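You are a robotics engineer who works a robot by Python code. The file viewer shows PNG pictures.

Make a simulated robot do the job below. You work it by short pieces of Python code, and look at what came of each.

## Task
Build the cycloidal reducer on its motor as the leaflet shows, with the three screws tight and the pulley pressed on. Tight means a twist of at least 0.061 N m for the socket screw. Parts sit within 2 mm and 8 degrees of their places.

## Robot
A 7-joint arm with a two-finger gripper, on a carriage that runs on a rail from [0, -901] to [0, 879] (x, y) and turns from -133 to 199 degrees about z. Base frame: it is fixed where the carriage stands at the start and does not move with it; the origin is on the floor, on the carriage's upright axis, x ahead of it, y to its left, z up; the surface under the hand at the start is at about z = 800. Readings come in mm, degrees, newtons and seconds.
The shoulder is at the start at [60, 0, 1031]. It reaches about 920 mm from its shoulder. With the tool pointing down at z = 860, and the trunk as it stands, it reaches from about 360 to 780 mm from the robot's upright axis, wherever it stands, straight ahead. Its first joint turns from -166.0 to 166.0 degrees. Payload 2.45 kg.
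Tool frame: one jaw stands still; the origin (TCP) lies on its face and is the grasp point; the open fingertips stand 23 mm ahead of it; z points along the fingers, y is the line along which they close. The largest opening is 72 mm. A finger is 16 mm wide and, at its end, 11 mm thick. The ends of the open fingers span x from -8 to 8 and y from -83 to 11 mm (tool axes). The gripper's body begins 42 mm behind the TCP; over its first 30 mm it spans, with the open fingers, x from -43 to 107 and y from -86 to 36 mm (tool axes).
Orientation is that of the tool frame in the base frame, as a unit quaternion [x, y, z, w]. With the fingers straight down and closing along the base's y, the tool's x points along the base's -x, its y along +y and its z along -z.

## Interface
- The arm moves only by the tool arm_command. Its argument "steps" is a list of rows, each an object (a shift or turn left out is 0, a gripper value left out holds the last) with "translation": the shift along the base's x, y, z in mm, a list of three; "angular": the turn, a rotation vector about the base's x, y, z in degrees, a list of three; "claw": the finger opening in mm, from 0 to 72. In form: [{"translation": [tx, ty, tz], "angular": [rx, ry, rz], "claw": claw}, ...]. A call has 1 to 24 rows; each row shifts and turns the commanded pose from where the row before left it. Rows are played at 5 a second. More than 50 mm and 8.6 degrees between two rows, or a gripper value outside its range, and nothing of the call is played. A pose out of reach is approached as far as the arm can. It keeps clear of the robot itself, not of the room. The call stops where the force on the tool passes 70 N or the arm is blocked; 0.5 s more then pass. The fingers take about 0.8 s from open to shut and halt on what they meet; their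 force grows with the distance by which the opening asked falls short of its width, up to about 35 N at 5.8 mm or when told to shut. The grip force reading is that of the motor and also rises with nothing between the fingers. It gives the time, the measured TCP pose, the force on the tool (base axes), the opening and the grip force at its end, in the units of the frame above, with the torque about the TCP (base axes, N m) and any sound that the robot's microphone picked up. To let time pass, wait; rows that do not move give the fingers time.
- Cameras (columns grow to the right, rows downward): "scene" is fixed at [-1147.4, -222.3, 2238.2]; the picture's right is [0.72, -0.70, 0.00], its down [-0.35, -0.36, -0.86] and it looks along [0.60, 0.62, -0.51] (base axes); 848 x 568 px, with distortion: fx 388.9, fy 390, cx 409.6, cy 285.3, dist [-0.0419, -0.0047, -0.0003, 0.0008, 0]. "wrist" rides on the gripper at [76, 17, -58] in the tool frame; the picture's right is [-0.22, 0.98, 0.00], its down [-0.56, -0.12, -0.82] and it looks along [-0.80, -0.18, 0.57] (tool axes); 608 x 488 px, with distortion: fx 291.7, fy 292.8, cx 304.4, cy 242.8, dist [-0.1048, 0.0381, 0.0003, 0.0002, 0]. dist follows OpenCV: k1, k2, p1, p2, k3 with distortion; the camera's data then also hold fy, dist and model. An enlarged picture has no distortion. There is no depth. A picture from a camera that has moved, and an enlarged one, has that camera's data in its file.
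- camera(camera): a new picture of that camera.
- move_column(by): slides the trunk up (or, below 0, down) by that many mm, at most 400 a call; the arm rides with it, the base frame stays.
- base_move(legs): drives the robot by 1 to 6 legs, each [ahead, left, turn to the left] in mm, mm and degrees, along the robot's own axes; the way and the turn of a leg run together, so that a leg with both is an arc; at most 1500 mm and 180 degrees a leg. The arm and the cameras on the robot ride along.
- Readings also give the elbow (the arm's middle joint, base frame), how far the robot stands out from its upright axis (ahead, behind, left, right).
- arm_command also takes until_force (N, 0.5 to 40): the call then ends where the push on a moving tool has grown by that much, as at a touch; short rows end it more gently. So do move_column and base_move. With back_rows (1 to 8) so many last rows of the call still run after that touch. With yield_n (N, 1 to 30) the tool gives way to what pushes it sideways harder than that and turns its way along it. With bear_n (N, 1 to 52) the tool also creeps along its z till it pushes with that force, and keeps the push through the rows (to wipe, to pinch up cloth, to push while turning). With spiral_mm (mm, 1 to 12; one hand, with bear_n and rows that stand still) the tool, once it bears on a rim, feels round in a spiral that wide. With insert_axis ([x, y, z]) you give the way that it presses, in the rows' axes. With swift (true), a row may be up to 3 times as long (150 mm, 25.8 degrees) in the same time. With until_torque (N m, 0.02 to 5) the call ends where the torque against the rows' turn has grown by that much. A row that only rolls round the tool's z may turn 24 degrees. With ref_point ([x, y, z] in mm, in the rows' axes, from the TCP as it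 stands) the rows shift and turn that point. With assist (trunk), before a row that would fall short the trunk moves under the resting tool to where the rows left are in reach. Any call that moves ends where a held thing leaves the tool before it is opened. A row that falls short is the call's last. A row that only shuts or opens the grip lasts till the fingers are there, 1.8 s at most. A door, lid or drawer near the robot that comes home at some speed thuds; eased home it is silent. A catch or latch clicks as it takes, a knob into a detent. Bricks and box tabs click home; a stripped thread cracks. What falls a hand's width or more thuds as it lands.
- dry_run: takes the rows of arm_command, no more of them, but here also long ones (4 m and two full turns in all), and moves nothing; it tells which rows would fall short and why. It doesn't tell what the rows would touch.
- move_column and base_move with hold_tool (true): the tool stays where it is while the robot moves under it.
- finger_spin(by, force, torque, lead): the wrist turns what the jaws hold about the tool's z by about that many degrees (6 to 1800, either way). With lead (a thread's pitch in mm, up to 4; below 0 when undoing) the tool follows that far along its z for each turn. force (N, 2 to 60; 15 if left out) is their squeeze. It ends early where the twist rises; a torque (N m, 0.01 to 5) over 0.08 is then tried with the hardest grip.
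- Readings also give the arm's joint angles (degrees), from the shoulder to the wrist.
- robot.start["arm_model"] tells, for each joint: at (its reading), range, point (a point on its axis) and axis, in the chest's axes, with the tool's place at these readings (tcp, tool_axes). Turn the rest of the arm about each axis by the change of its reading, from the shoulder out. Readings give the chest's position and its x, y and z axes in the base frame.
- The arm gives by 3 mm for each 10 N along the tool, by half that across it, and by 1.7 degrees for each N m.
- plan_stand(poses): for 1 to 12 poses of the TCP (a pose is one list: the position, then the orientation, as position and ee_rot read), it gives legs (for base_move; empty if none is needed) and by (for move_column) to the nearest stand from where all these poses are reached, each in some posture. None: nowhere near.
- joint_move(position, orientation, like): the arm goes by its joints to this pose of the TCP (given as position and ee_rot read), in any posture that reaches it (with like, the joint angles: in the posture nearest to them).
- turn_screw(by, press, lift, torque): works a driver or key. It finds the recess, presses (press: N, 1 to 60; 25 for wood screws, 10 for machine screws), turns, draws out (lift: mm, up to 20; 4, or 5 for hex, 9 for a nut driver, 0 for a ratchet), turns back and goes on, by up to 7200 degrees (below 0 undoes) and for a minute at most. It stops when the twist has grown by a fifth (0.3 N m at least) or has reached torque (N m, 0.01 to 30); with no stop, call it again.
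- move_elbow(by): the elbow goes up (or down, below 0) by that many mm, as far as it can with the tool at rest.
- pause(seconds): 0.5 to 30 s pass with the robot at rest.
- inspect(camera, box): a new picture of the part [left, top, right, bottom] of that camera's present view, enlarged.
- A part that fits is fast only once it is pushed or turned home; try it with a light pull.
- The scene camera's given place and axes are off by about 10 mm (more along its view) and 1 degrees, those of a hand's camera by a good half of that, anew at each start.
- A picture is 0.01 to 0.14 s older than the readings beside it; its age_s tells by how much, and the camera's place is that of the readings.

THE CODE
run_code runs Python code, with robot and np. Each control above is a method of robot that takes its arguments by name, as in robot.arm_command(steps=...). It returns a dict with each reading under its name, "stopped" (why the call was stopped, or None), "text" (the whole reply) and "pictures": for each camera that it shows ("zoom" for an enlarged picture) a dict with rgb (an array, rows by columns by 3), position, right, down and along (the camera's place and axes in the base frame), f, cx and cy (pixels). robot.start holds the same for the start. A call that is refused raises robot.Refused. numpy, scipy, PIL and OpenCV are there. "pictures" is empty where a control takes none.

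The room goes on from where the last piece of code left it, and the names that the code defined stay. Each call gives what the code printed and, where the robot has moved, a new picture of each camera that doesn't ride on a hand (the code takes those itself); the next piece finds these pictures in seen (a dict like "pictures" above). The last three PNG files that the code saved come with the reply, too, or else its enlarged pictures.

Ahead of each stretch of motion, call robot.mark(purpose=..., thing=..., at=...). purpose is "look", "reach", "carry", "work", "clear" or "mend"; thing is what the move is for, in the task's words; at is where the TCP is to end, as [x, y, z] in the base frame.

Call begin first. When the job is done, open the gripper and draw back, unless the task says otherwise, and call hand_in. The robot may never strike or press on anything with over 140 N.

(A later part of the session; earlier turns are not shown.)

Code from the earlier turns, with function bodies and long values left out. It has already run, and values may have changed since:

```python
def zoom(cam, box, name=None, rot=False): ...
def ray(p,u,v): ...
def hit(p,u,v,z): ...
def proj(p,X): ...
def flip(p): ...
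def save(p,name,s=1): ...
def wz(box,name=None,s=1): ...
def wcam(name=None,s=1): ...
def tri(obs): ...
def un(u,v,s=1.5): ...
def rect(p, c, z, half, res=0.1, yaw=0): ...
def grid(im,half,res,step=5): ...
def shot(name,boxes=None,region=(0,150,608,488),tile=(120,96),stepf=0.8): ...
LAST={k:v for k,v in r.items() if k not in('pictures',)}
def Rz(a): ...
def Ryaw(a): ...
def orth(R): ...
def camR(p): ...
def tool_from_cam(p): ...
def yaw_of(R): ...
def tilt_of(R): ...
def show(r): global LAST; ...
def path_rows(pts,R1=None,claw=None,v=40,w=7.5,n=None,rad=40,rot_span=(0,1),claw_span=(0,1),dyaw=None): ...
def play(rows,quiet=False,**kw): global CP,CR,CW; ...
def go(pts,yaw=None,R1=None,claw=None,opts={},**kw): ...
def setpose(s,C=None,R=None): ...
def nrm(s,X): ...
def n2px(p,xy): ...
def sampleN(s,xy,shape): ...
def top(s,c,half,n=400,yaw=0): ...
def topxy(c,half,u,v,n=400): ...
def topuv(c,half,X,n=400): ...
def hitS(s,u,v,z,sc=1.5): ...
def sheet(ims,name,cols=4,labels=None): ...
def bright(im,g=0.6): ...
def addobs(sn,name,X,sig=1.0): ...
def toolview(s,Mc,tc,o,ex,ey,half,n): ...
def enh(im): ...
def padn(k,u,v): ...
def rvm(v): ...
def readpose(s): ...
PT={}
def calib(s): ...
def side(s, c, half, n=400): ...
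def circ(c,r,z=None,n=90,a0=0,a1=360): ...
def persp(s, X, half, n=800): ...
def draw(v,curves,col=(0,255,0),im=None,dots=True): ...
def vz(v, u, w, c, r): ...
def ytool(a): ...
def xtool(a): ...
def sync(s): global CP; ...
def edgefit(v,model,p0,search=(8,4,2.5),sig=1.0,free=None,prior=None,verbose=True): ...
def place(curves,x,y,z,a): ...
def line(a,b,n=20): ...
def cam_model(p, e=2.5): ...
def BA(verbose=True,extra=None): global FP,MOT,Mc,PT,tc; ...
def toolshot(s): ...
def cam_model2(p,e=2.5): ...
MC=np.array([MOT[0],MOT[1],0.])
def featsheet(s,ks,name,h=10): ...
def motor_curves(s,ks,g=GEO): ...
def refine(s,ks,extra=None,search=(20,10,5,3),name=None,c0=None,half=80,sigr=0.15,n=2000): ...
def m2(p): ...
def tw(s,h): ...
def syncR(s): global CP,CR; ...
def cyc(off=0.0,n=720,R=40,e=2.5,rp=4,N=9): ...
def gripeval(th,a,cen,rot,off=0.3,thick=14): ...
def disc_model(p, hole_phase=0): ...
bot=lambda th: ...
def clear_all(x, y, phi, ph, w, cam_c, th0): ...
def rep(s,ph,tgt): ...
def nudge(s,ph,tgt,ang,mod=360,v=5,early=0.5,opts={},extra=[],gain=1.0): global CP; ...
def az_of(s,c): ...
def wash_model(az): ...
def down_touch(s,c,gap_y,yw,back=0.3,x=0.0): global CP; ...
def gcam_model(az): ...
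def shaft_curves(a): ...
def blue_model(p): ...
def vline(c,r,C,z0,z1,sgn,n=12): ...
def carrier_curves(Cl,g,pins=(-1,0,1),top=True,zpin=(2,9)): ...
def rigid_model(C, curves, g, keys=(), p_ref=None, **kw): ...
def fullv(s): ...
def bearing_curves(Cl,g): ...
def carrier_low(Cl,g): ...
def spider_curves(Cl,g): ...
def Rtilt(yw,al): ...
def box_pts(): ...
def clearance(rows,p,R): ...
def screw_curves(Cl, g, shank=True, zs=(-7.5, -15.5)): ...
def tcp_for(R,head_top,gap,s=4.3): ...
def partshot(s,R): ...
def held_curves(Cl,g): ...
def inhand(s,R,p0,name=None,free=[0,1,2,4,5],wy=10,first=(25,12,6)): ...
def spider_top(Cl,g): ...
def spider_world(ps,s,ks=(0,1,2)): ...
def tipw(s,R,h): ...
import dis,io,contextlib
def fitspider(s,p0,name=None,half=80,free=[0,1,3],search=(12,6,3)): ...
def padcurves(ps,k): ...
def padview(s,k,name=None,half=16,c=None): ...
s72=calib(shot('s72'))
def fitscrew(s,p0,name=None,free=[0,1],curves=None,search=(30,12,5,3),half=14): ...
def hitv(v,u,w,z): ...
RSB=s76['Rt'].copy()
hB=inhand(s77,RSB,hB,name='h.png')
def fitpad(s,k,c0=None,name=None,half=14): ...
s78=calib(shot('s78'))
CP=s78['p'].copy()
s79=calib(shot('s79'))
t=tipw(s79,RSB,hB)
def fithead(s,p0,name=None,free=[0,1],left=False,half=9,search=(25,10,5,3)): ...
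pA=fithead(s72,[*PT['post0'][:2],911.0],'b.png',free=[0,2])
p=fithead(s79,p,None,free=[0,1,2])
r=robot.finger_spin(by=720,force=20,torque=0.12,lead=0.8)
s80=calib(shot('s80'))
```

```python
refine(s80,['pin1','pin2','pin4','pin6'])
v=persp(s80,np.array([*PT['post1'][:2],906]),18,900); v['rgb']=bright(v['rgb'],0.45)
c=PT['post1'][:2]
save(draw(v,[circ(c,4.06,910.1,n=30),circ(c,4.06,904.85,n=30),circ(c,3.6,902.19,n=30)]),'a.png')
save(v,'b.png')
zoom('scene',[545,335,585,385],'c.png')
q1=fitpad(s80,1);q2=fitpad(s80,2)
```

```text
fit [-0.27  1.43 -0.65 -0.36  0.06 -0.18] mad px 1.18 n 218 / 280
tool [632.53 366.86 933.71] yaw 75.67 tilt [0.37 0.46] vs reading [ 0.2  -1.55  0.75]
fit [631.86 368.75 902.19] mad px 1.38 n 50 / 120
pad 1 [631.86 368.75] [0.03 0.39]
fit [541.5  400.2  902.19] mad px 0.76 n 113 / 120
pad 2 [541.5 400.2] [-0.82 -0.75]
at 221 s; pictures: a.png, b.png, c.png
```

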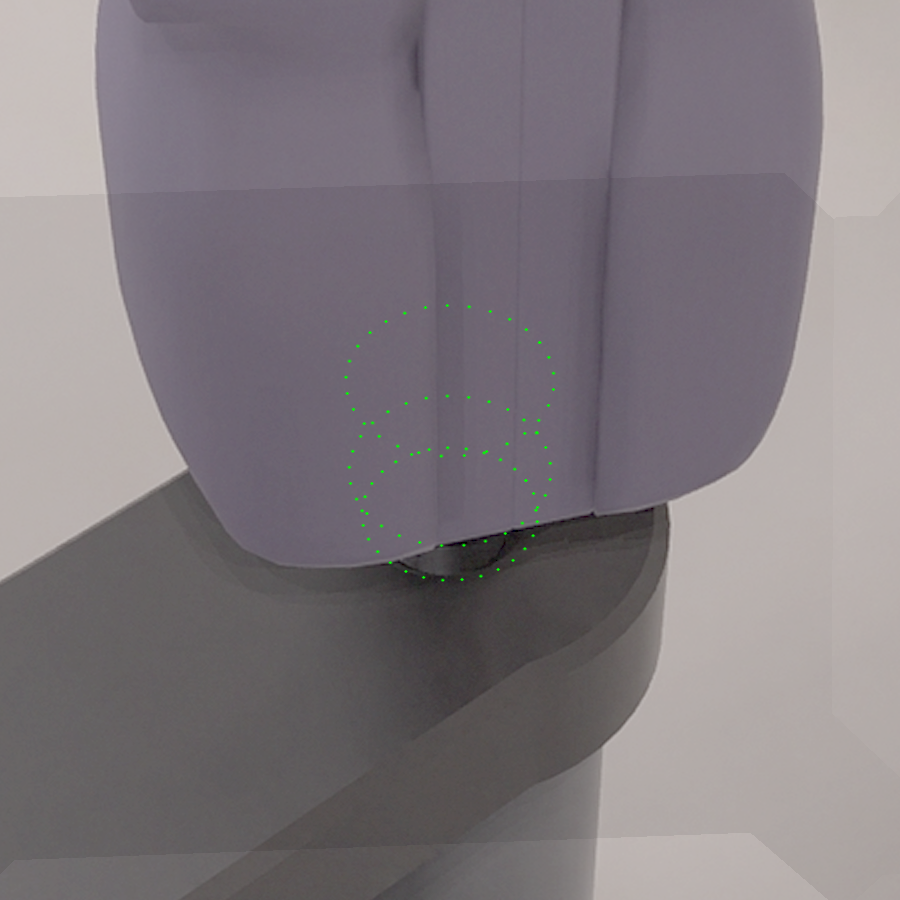

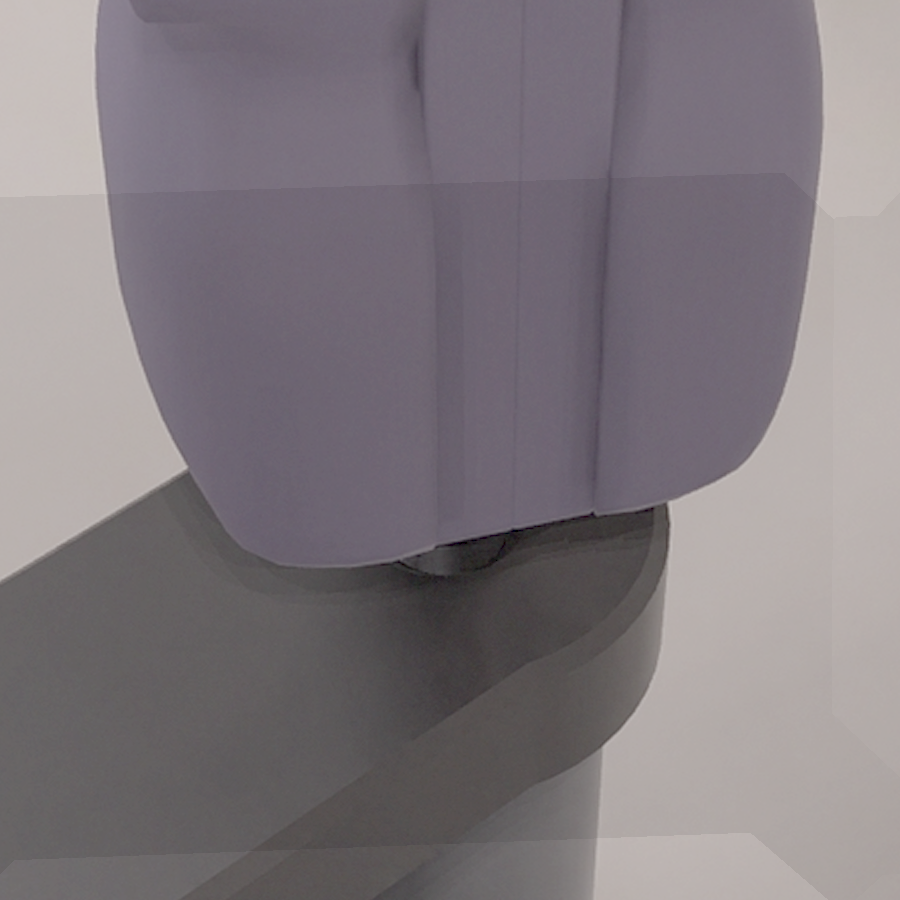

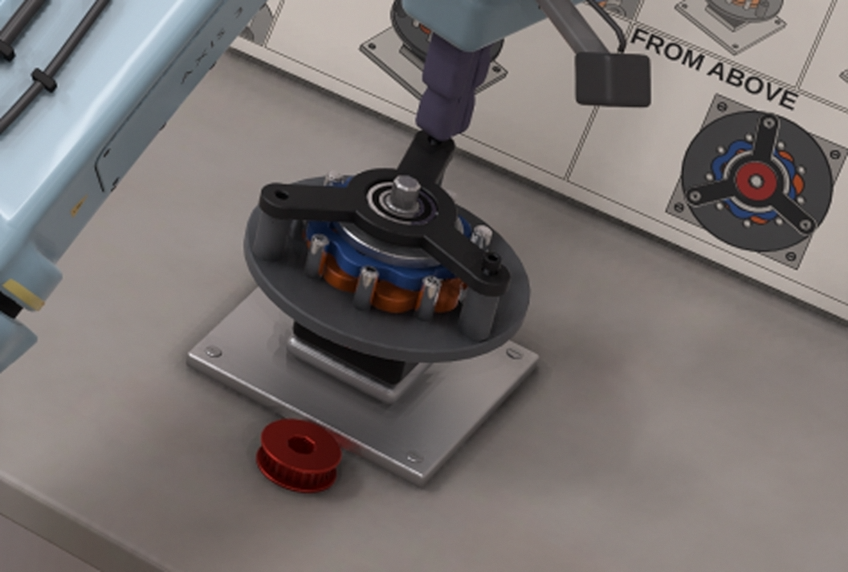

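```python
am=robot.start['arm_model']
print(am)
Ts=[];Fs=[]
for i in range(12):
    c=robot.camera(camera='wrist')
    Ts.append(c.get('torque'));Fs.append(c.get('contact_force'))
print(np.array(Ts).T,np.array(Fs).T,c.get('time'))
```

```text
{'at': [15.36, 11.06, 1.96, 110.82, -19.17, 68.25, -31.92], 'range': [[-164.0, 164.0], [-84.0, 118.0], [-147.0, 147.0], [2.0, 147.0], [-164.0, 164.0], [-164.0, 164.0], [-172.0, 172.0]], 'point': [[60.0, 0.0, -168.4], [60.0, 0.0, 0.0], [82.5, -6.2, 119.5], [171.6, -29.3, 391.0], [277.0, -54.3, 368.8], [459.2, -97.1, 252.4], [459.2, -97.1, 182.4]], 'axis': [[0.0, 0.0, -1.0], [0.2649, 0.9643, 0.0], [0.1849, -0.0508, 0.9814], [0.2324, 0.9726, 0.0065], [0.8268, -0.194, -0.528], [0.458, 0.7349, -0.5002], [0.0, -0.0001, -1.0]], 'slides': [False, False, False, False, False, False, False], 'tcp': [459.2, -97.1, 70.8], 'tool_axes': [[-1.0, 0.0001, 0.0], [0.0001, 1.0, -0.0001], [0.0, -0.0001, -1.0]]}
[None None None None None None None None None None None None] [None None None None None None None None None None None None] None
at 221 s; pictures: none, as the robot has not moved
```

```python
def vispins(s):
    C=s['p']+s['Rt']@np.array([76,17,-58.]); out=[]
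    w=LAST['width']
    for i in range(9):
        P=PT['pin%d'%i]; ok=True
        for X in [P]+[P+np.array([4*np.cos(a),4*np.sin(a),-1]) for a in np.arange(0,6.28,0.785)]:
            d=s['Rt'].T@(X-C); al=d@np.array([-0.8,-0.18,0.57])
            u=d@np.array([-0.22,0.98,0])/al; ww=d@np.array([-0.56,-0.12,-0.82])/al
            if al<0 or abs(u)>1.05 or ww<-0.86 or ww>0.3: ok=False;break
            for z in (894,898,902.2):
                Y=C+(X-C)*(z-C[2])/(X[2]-C[2]); q=Y[:2]-np.array(MC[:2])
                if np.hypot(*q)<25: ok=False
                for a in (-110,10,130):
                    e=np.array([np.cos(np.radians(a)),np.sin(np.radians(a))]); t=np.clip(q@e,0,55)
                    if np.linalg.norm(q-t*e)<9.0: ok=False
            for t in np.linspace(0.2,1,50):
                Y=s['Rt'].T@(C+(X-C)*t-s['p'])
                if abs(Y[0])<9 and Y[2]<23 and (0<Y[1]<14 or -w-14<Y[1]<-w): ok=False
        if ok: out.append('pin%d'%i)
    return out
def look(name,k,z0,img=True,left=False):
    s=calib(shot(name)); ks=vispins(s); print(ks)
    refine(s,ks,name='r.png' if img else None)
    c=PT['post%d'%k][:2]
    Cc=s['p']+s['Rt']@np.array([76,17,-58.])
    p=fithead(s,[*c,z0],None,free=[0,1],left=left)
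    d=p[:3]-Cc; t=((c-Cc[:2])@d[:2])/(d[:2]@d[:2]); X=Cc+t*d
    p=fithead(s,X,'h.png',free=[0,1],left=left,search=(6,3))
    s['head']=np.array([*c,X[2]])
    print('head top z %.2f'%X[2],'miss',np.round(X[:2]-c,2),'in tool',s['Rt'].T@(s['head']-s['p']))
    return s
def orbit(c,r0,r1,y0,y1,z0,z1,n,claw=None,ease=True):
    rows=[];P=lambda r,y,z: np.array([c[0],c[1],z])+r*ytool(y)
    ts=np.linspace(0,1,n+1)
    for a,b in zip(ts[:-1],ts[1:]):
        f=lambda t:(r0+(r1-r0)*t,y0+(y1-y0)*t,z0+(z1-z0)*t)
        row=dict(translation=[float(x) for x in P(*f(b))-P(*f(a))],angular=[0,0,float((y1-y0)*(b-a))])
        if claw is not None: row['claw']=claw
        rows.append(row)
    return rows
print(ytool(75.33),Ryaw(75.33)[:,1])
CP=s80['p'].copy(); CR=Ryaw(75.33)
c1=PT['post1'][:2]
pA_=np.array([*c1,934.8])+7.6*ytool(75.33)
rows=[dict(translation=[0,0,1.3],claw=16),dict(translation=list(map(float,pA_-CP-np.array([0,0,1.3]))),claw=16)]+orbit(c1,7.6,7.6,75.33,152,934.8,929.2,4,claw=16)
print(robot.dry_run(steps=rows+orbit(c1,3.6,3.6,152,-166,929,928.3,14))['text'])
```

```text
[-0.97  0.25  0.  ] [-0.97  0.25  0.  ]
every row is in reach
at 221 s; pictures: scene
```

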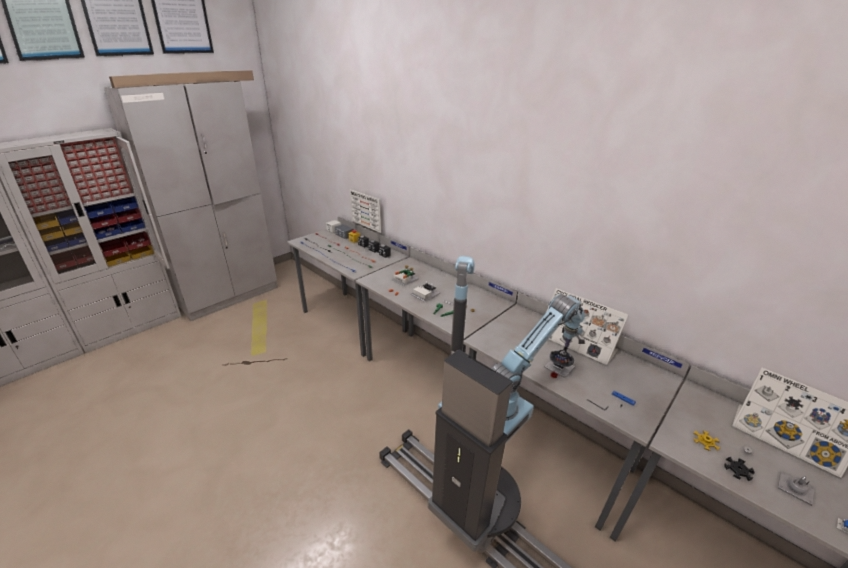

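```python
robot.mark(purpose='mend',thing='screw',at=[float(x) for x in np.array([*c1,929.2])+7.6*ytool(152)])
try:
    r=play(rows,until_force=8)
    s81=look('s81',1,910.2,left=True)
except robot.Refused as e:
    print('refused',e)
```

```text
refused row 3 steps farther than a row can; nothing moved
at 221 s; pictures: scene
```

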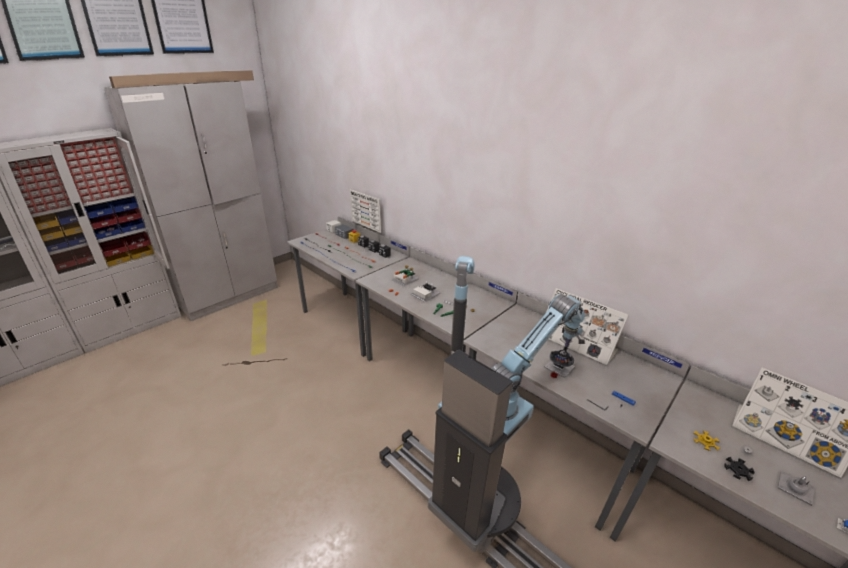

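```python
CP=s80['p'].copy(); CR=Ryaw(75.33)
rows=[dict(translation=[0,0,1.3],claw=16),dict(translation=list(map(float,pA_-CP-np.array([0,0,1.3]))),claw=16)]+orbit(c1,7.6,7.6,75.33,152,934.8,929.4,5,claw=16)
try:
    r=play(rows,swift=True,until_force=8)
    s81=look('s81',1,910.2,left=True)
except robot.Refused as e:
    print('refused',e)
```

```text
t 222.7 pos [628.1, 362.7, 930.6] yaw 152.12 tilt [-0.14  0.39] F [0.5, 0.1, 0.1] T [0.0, -0.05, 0.01] w 16.2 gf 0.1 | cmd [628.26 361.65 929.4 ] 152.00
  > joints allow a turn about the tool's z of: [360.0, -30.0]
['pin0', 'pin1', 'pin2']
fit [-0.83  0.63  0.58  0.12 -0.04  0.02] mad px 0.27 n 192 / 210
tool [627.96 362.24 929.65] yaw 152.16 tilt [-0.16  0.25] vs reading [ 0.86 -0.56 -0.62]
fit [631.72 368.51 910.2 ] mad px 1.25 n 93 / 124
fit [631.87 368.37 910.37] mad px 1.24 n 88 / 124
head top z 910.37 miss [0.02 0.02] in tool [ 0.66 -7.17 19.29]
at 223 s; pictures: scene, r.png, h.png
```

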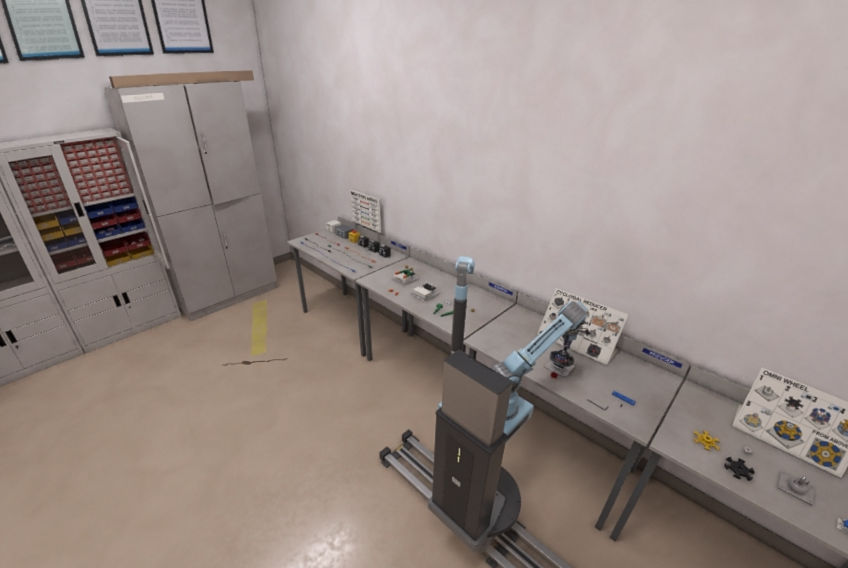

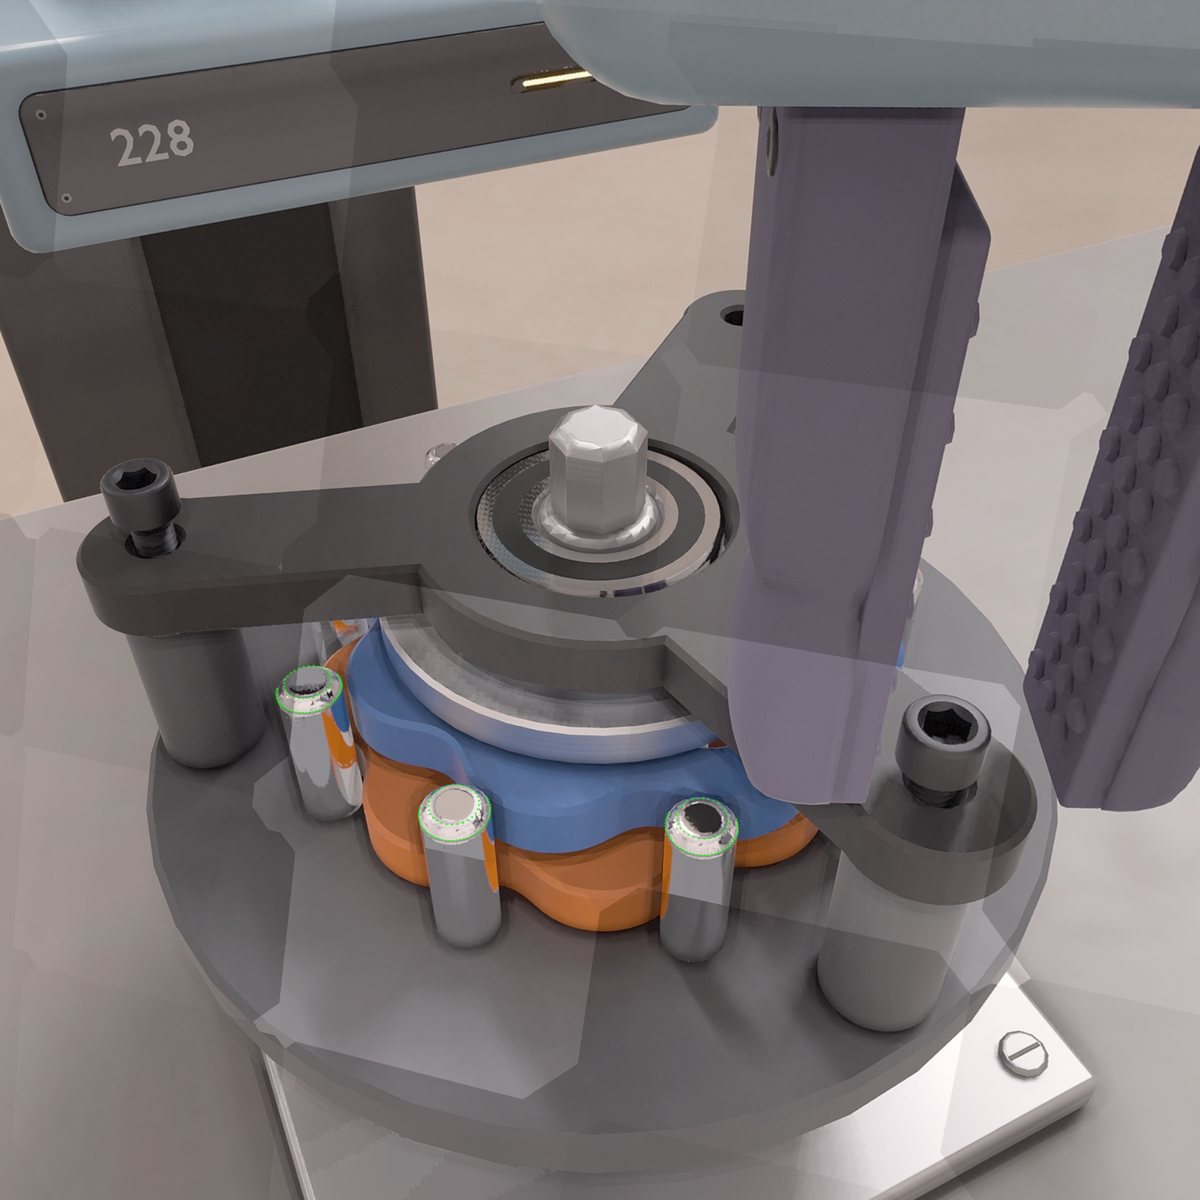

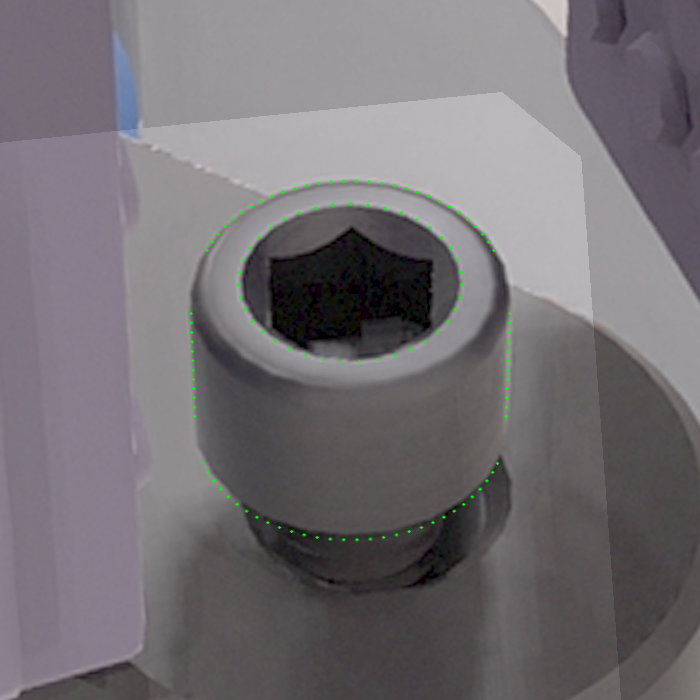

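```python
robot.mark(purpose='work',thing='screw',at=[float(x) for x in np.array([*c1,928.4])+3.6*ytool(-166)])
def gripin(c,yaw,z,r=3.6,claw=0):
    tg=np.array([c[0],c[1],z])+r*ytool(yaw)
    return [dict(translation=[float(x) for x in tg-CP],claw=claw),dict(claw=claw)]
CP=0.5*(CP+s81['p'])
z0=s81['head'][2]+23-4.3
rows=gripin(c1,152,z0)+orbit(c1,3.6,3.6,152,-166,z0,z0-0.8*318/360,15,claw=0)
r=play(rows,swift=True,until_torque=0.25)
print(r['text'])
s82=look('s82',1,909.7)
```

```text
t 226.6 pos [632.9, 365.8, 927.6] yaw -166.22 tilt [-0.45 -0.05] F [-3.7, -3.3, 0.4] T [-0.02, 0.11, 0.0] w 8.1 gf 34.7 | cmd [632.7  364.87 928.36] -166.00
  > joints allow a turn about the tool's z of: [130.0, -350.0]
time: 226.6
position: [632.9, 365.8, 927.6]
ee_rot: [0.993, 0.12, -0.004, 0.0]
contact_force: [-3.7, -3.3, 0.4]
torque: [-0.02, 0.11, 0.0]
width: 8.1
gripper_force: 34.7
joint angles: [-24.1, 52.9, -47.1, 88.2, 23.9, 69.1, 111.8]
elbow: [382.0, 515.2, 1256.1]
joints allow a turn about the tool's z of: [130.0, -350.0]
trunk travel left (down, up): [-514.0, 76.0]
robot x, y, heading: [0.9, 403.3, -0.3]
stands out: [740.0, 228.0, 687.0, 1515.0]
chest position: [0.0, 404.0, 1031.3]
chest axes: [[1.0, -0.007, 0.0002], [0.007, 1.0, 0.0002], [-0.0002, -0.0002, 1.0]]
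['pin0', 'pin1']
fit [-0.28  0.82 -0.57 -0.04 -0.13 -0.14] mad px 0.30 n 110 / 140
tool [631.76 364.93 927.92] yaw -166.07 tilt [-0.55  0.03] vs reading [ 0.35 -0.72  0.46]
fit [631.93 368.18 909.7 ] mad px 0.97 n 86 / 112
fit [631.82 368.19 909.6 ] mad px 0.78 n 90 / 112
head top z 909.60 miss [-0.   -0.18] in tool [ 1.07 -3.27 18.32]
at 227 s; pictures: scene, r.png, h.png
```

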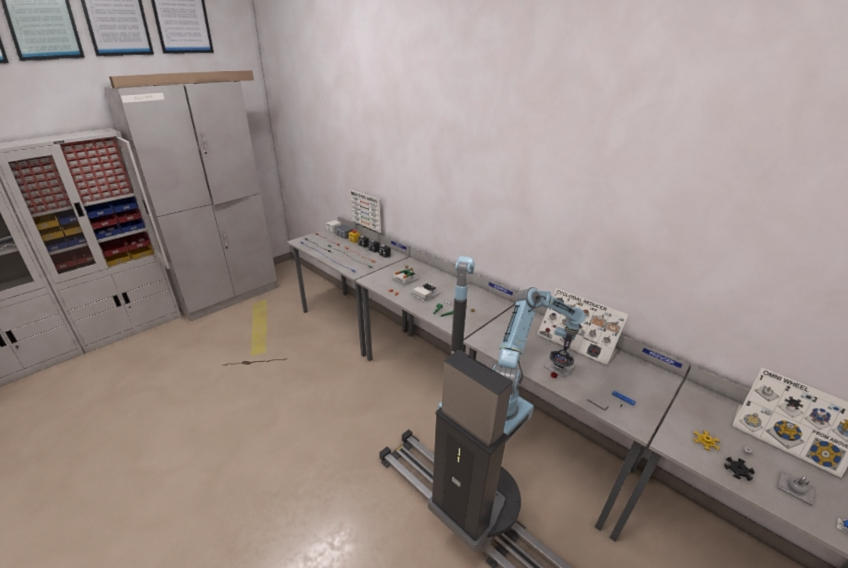

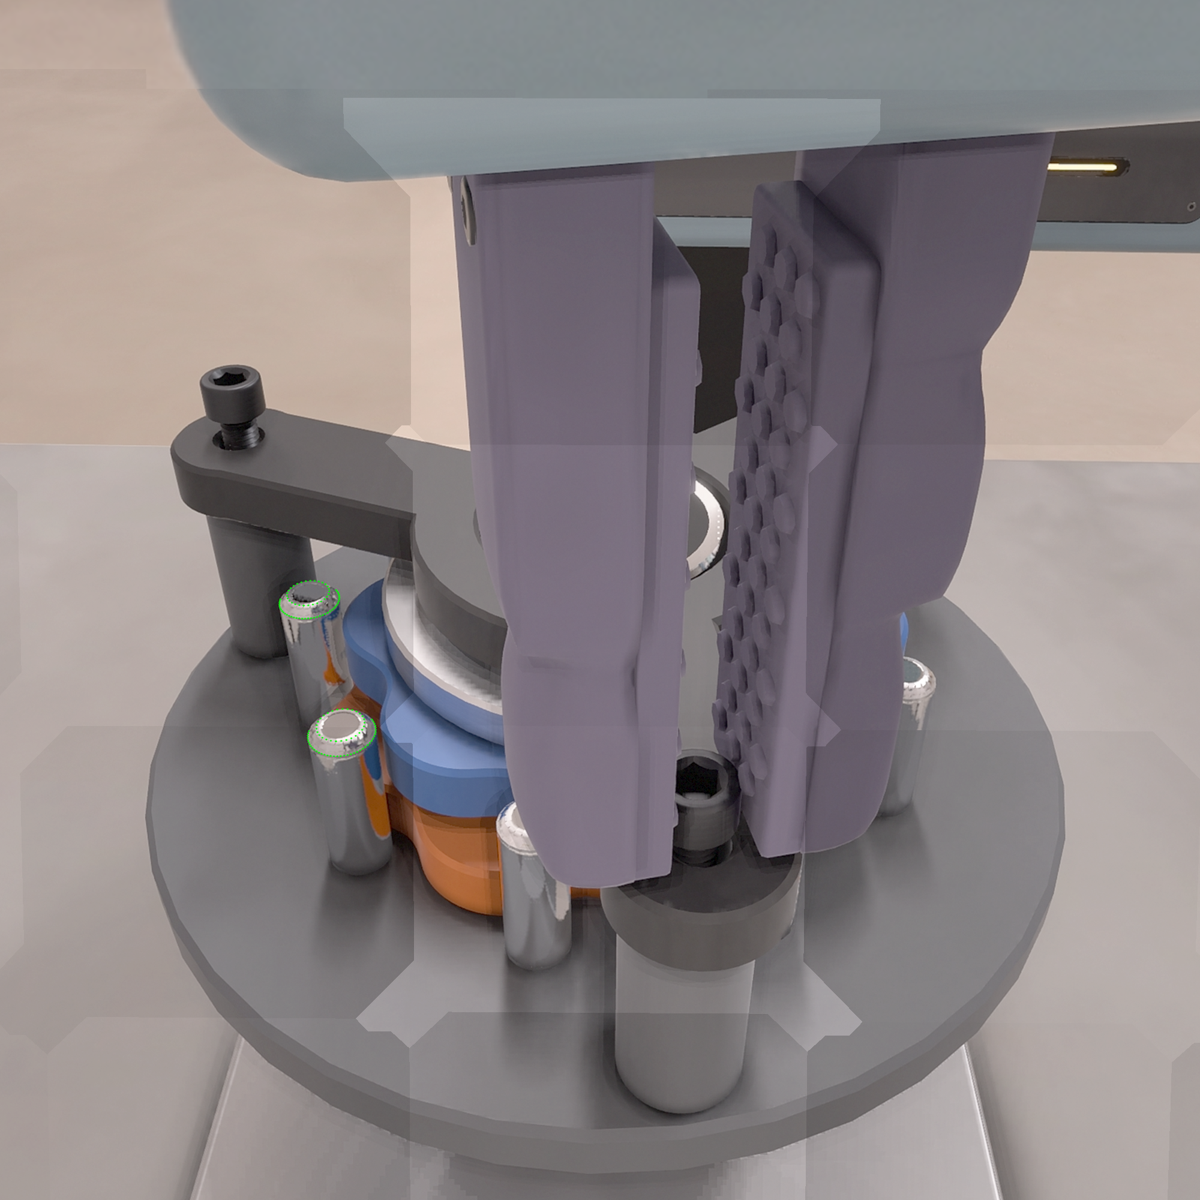

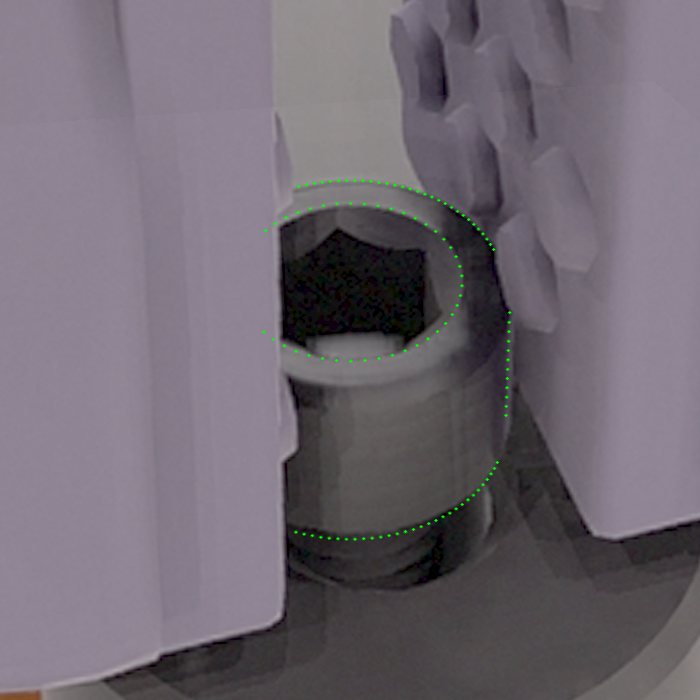

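```python
def windback(c,y0,y1,z1):
    tg=np.array([c[0],c[1],z1])+7.6*ytool(y0)
    d=tg-CP
    n=int(np.ceil(abs(y1-y0)/22))
    rows=[dict(claw=16,translation=[float(d[0])*0.5,float(d[1])*0.5,0]),dict(claw=16,translation=[float(d[0])*0.5,float(d[1])*0.5,float(d[2])])]+orbit(c,7.6,7.6,y0,y1,z1,z1,n,claw=16)
    return play(rows,swift=True,until_force=15)
def stroke(s,c,y0,y1,depth=4.1,tq=0.25,step=22):
    global CP
    CP=0.5*(CP+s['p'])
    z0=s['head'][2]+23-depth
    n=int(np.ceil(abs(y1-y0)/step))
    rows=gripin(c,y0,z0)+orbit(c,3.6,3.6,y0,y1,z0,z0-0.8*(y0-y1)/360,n,claw=0)
    return play(rows,swift=True,until_torque=tq)
r=windback(c1,-166,152,909.65+23-3.6)
s83=look('s83',1,909.65,left=True,img=False)
if not r['stopped']:
    r=stroke(s83,c1,152,-166)
    print(r['joint angles'])
    if not r['stopped']:
        r=windback(c1,-166,152,908.95+23-3.6)
        s84=look('s84',1,908.95,left=True)
```

```text
t 230.5 pos [629.0, 362.7, 929.1] yaw 152.46 tilt [0.05 0.22] F [0.3, 0.0, 0.2] T [-0.01, -0.01, 0.03] w 15.6 gf 0.1 | cmd [628.26 361.65 929.05] 152.00
  > joints allow a turn about the tool's z of: [360.0, -30.0]
['pin0', 'pin1', 'pin2']
fit [-0.38  1.05 -0.11  0.03 -0.08  0.04] mad px 0.30 n 194 / 210
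tool [628.59 362.55 929.02] yaw 152.32 tilt [0.04 0.23] vs reading [ 0.44 -1.07  0.04]
fit [631.74 368.5  909.65] mad px 1.12 n 84 / 124
fit [631.84 368.4  909.8 ] mad px 1.09 n 77 / 124
head top z 909.80 miss [0.02 0.02] in tool [ 0.19 -6.58 19.25]
t 234.3 pos [632.5, 364.9, 928.6] yaw -166.11 tilt [-0.37  0.19] F [-0.8, -1.2, 0.9] T [-0.06, 0.03, 0.0] w 8.2 gf 35.3 | cmd [632.7  364.87 928.  ] -166.00
  > joints allow a turn about the tool's z of: [130.0, -350.0]
[-23.7, 52.5, -46.6, 88.3, 23.8, 68.7, 111.9]
t 238.2 pos [629.4, 363.9, 929.1] yaw 152.71 tilt [-0.11  0.03] F [0.0, 0.1, -0.6] T [-0.01, -0.01, 0.02] w 16.0 gf 0.1 | cmd [628.26 361.65 928.35] 152.00
  > joints allow a turn about the tool's z of: [360.0, -30.0]
['pin0', 'pin1', 'pin2']
fit [-0.11  1.33  0.13  0.04 -0.01  0.08] mad px 0.33 n 192 / 210
tool [628.16 362.61 929.04] yaw 152.52 tilt [-0.06  0.06] vs reading [ 0.11 -1.37 -0.14]
fit [631.84 368.38 908.95] mad px 1.53 n 100 / 124
fit [631.85 368.38 908.95] mad px 1.72 n 102 / 124
head top z 908.95 miss [0.01 0.01] in tool [ 0.63 -6.79 20.09]
at 238 s; pictures: scene, r.png, h.png
```

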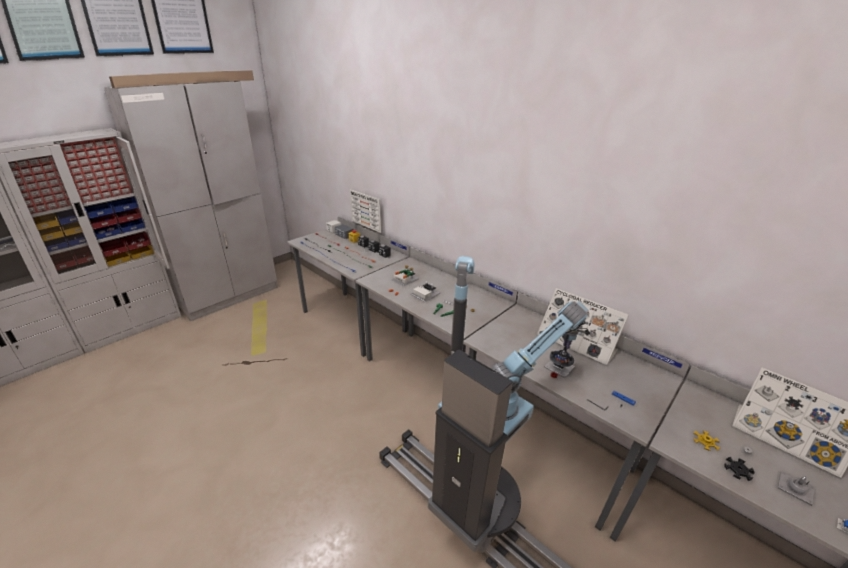

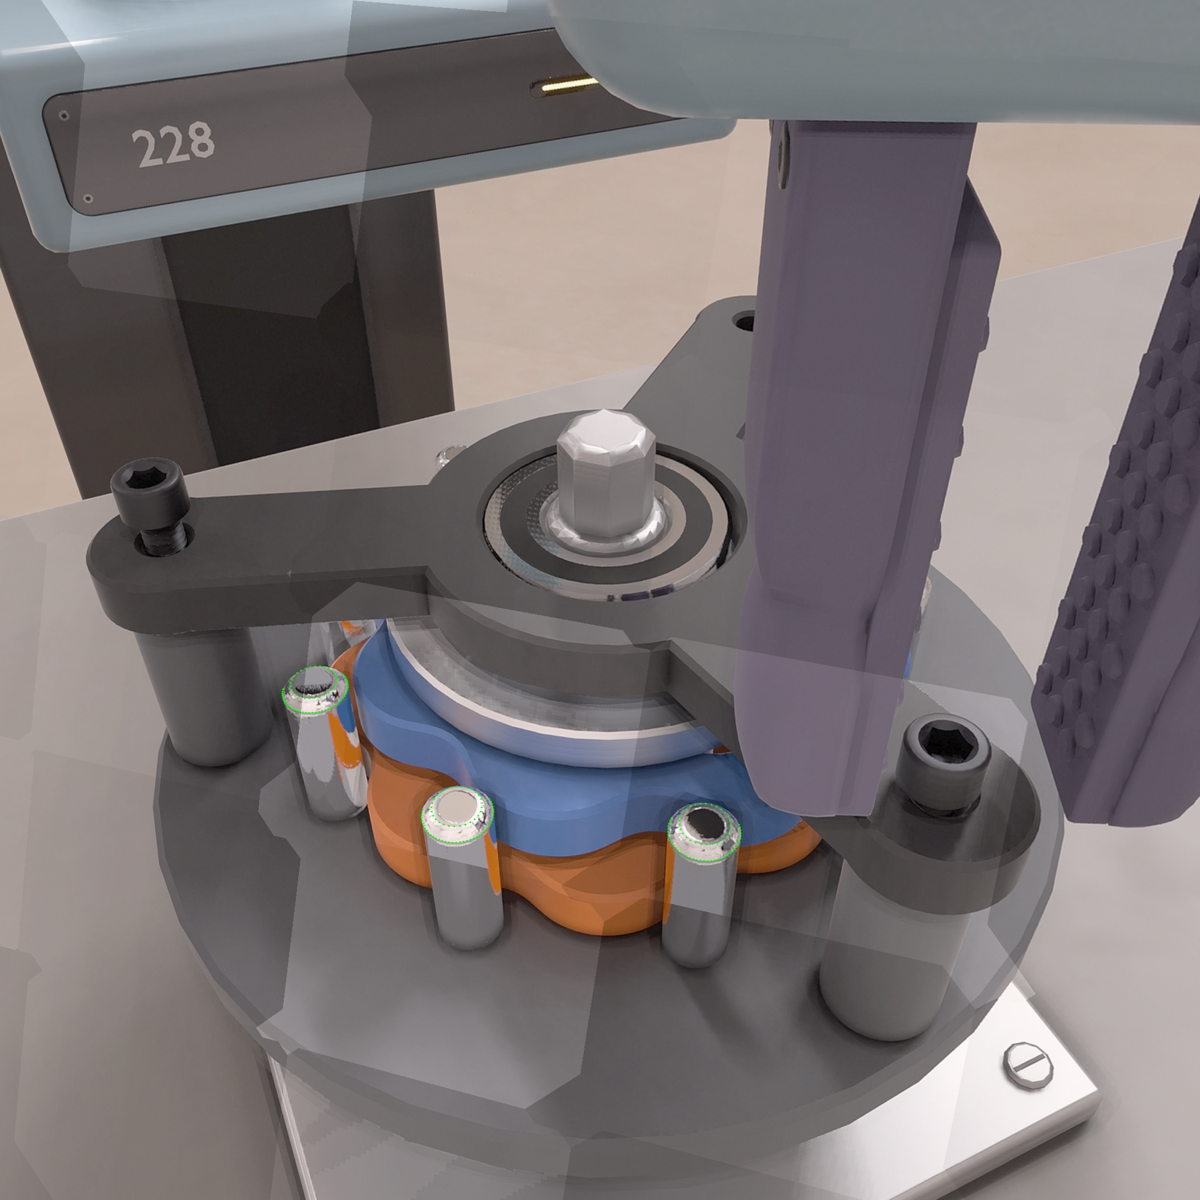

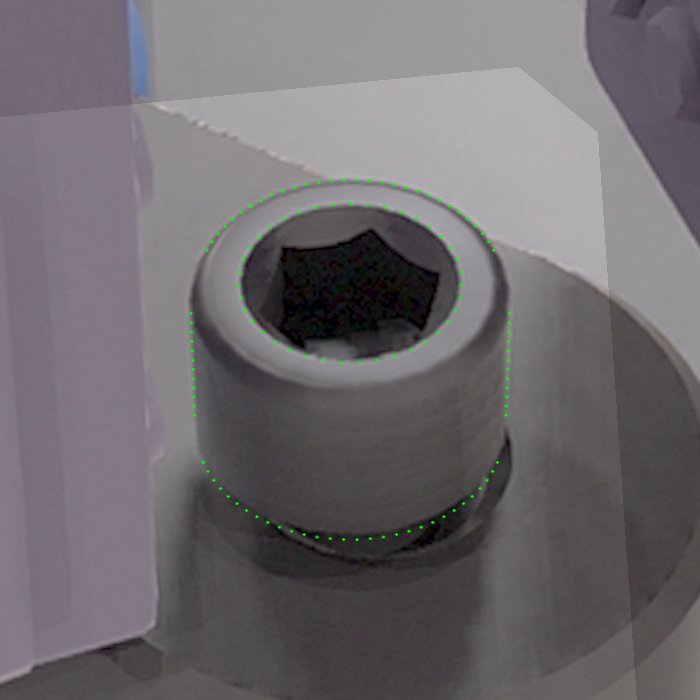

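```python
r=stroke(s84,c1,152,-166,tq=0.15)
if not r['stopped']:
    r=windback(c1,-166,152,908.24+23-3.6)
    s85=look('s85',1,908.24,left=True,img=False)
```

```text
t 242.0 pos [632.4, 364.9, 928.7] yaw -165.86 tilt [-0.7   0.03] F [-2.8, -0.4, 1.1] T [-0.02, 0.08, 0.0] w 7.8 gf 34.7 | cmd [632.7  364.87 927.14] -166.00
  > joints allow a turn about the tool's z of: [130.0, -350.0]
t 246.0 pos [626.7, 362.6, 929.3] yaw 152.12 tilt [0.03 0.11] F [0.6, 0.1, 1.0] T [0.01, -0.03, 0.0] w 15.5 gf 0.0 | cmd [628.26 361.65 927.64] 152.00
  > joints allow a turn about the tool's z of: [360.0, -30.0]
['pin0', 'pin1', 'pin2']
fit [-1.27 -0.16 -1.03  0.01 -0.03  0.39] mad px 1.36 n 105 / 210
tool [627.34 362.58 930.15] yaw 151.69 tilt [0.02 0.13] vs reading [ 1.32 -0.18  1.  ]
fit [631.93 369.15 908.24] mad px 0.99 n 77 / 124
fit [632.19 368.83 908.75] mad px 1.18 n 90 / 124
head top z 908.75 miss [0.44 0.42] in tool [ 1.23 -7.17 21.41]
at 246 s; pictures: scene, h.png
```

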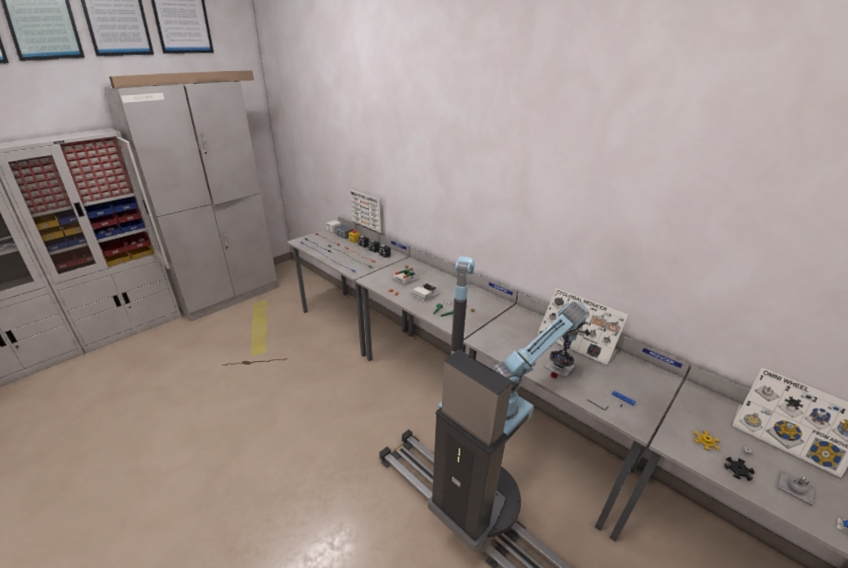

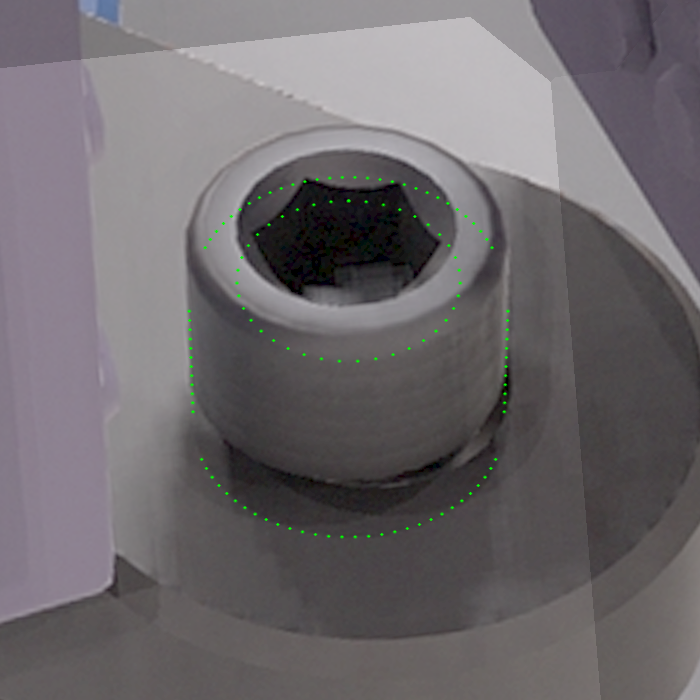

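```python
import re,copy
def rrefine(s,ks,name=None):
    best=None
    starts=[np.zeros(6)]
    # start from the commanded pose too, and a ring of offsets
    s0=calib(dict(s))
    dc=s0['p']-CP
    if np.linalg.norm(dc)<5: starts.append(np.r_[dc,0,0,0])
    for d in [(1.3,0,0),(-1.3,0,0),(0,1.3,0),(0,-1.3,0),(0,0,1.5),(0,0,-1.5),(1.3,1.3,0),(-1.3,1.3,0),(1.3,-1.3,0),(-1.3,-1.3,0)]: starts.append(np.r_[d,0,0,0])
    for c0 in starts:
        t=calib(dict(s)); buf=io.StringIO()
        with contextlib.redirect_stdout(buf): refine(t,ks,c0=np.array(c0,float))
        m=re.search(r'mad px ([\d.]+) n (\d+) / (\d+)',buf.getvalue())
        sc=float(m.group(1))+2*(1-int(m.group(2))/int(m.group(3)))
        if best is None or sc<best[0]: best=(sc,c0)
        if sc<0.6: break
    s.update(calib(dict(s)))
    refine(s,ks,c0=np.array(best[1],float),name=name)
    return s
def look(name,k,z0,img=True,left=False,s=None):
    s=calib(shot(name)) if s is None else calib(s)
    ks=vispins(s); print(ks)
    rrefine(s,ks,name='r.png' if img else None)
    c=PT['post%d'%k][:2]
    Cc=s['p']+s['Rt']@np.array([76,17,-58.])
    p=fithead(s,[*c,z0],None,free=[0,1],left=left)
    d=p[:3]-Cc; t=((c-Cc[:2])@d[:2])/(d[:2]@d[:2]); X=Cc+t*d
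    p=fithead(s,X,'h.png',free=[0,1],left=left,search=(6,3))
    s['head']=np.array([*c,X[2]])
    print('head top z %.2f'%X[2],'miss',np.round(X[:2]-c,2),'in tool',s['Rt'].T@(s['head']-s['p']))
    return s
s85=look('s85',1,908.24,left=True,s=s85)
```

```text
['pin0', 'pin1', 'pin2']
Traceback (most recent call last):
  File "code130", line 23, in look
    rrefine(s,ks,name='r.png' if img else None)
    ~~~~~~~^^^^^^^^^^^^^^^^^^^^^^^^^^^^^^^^^^^^
  File "code130", line 12, in rrefine
    with contextlib.redirect_stdout(buf): refine(t,ks,c0=np.array(c0,float))
                                          ~~~~~~^^^^^^^^^^^^^^^^^^^^^^^^^^^^
  File "code31", line 13, in refine
    v=persp(s,c0,half,n); base=motor_curves(s,ks)+(extra or [])
  File "code21", line 14, in persp
    X=np.array(X,float); a=X-s['C']; D=np.linalg.norm(a); a/=D; rt=np.cross(a,[0,0,1.]); rt/=np.linalg.norm(rt); dn=np.cross(a,rt)
                           ~^~~~~~~
ValueError: operands could not be broadcast together with shapes (6,) (3,)
at 246 s; pictures: none, as the robot has not moved
```

```python
def rrefine(s,ks,name=None):
    best=None
    starts=[np.zeros(3)]
    s0=calib(dict(s))
    dc=CP-s0['p']
    if np.linalg.norm(dc)<5: starts.append(dc)
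    starts+=[np.array(d,float) for d in [(1.3,0,0),(-1.3,0,0),(0,1.3,0),(0,-1.3,0),(0,0,1.5),(0,0,-1.5),(1.3,1.3,0),(-1.3,1.3,0),(1.3,-1.3,0),(-1.3,-1.3,0)]]
    def st(d):
        t=dict(s0); t['p']=s0['p']+d; t['C']=s0['C']+d; return t
    for d in starts:
        t=st(d); buf=io.StringIO()
        with contextlib.redirect_stdout(buf): refine(t,ks)
        m=re.search(r'mad px ([\d.]+) n (\d+) / (\d+)',buf.getvalue())
        sc=float(m.group(1))+2*(1-int(m.group(2))/int(m.group(3)))
        if best is None or sc<best[0]: best=(sc,d)
        if sc<0.65: break
    s.update(st(best[1]))
    refine(s,ks,name=name)
    return s
print(calib(dict(s85))['p'],s85['read']['position'])
s85=look('s85',1,908.24,left=True,s=s85)
```

```text
[626.02 362.76 929.14] [626.7, 362.6, 929.3]
['pin0', 'pin1', 'pin2']
fit [ 1.01 -0.28 -0.43  0.04 -0.04  0.03] mad px 0.29 n 196 / 210
tool [627.28 361.94 928.04] yaw 152.06 tilt [0.01 0.1 ] vs reading [ 1.26 -0.83 -1.1 ]
fit [631.89 368.41 908.24] mad px 1.18 n 111 / 124
fit [631.87 368.41 908.24] mad px 1.34 n 106 / 124
head top z 908.24 miss [0.05 0.05] in tool [ 1.02 -7.78 19.82]
at 246 s; pictures: r.png, h.png
```

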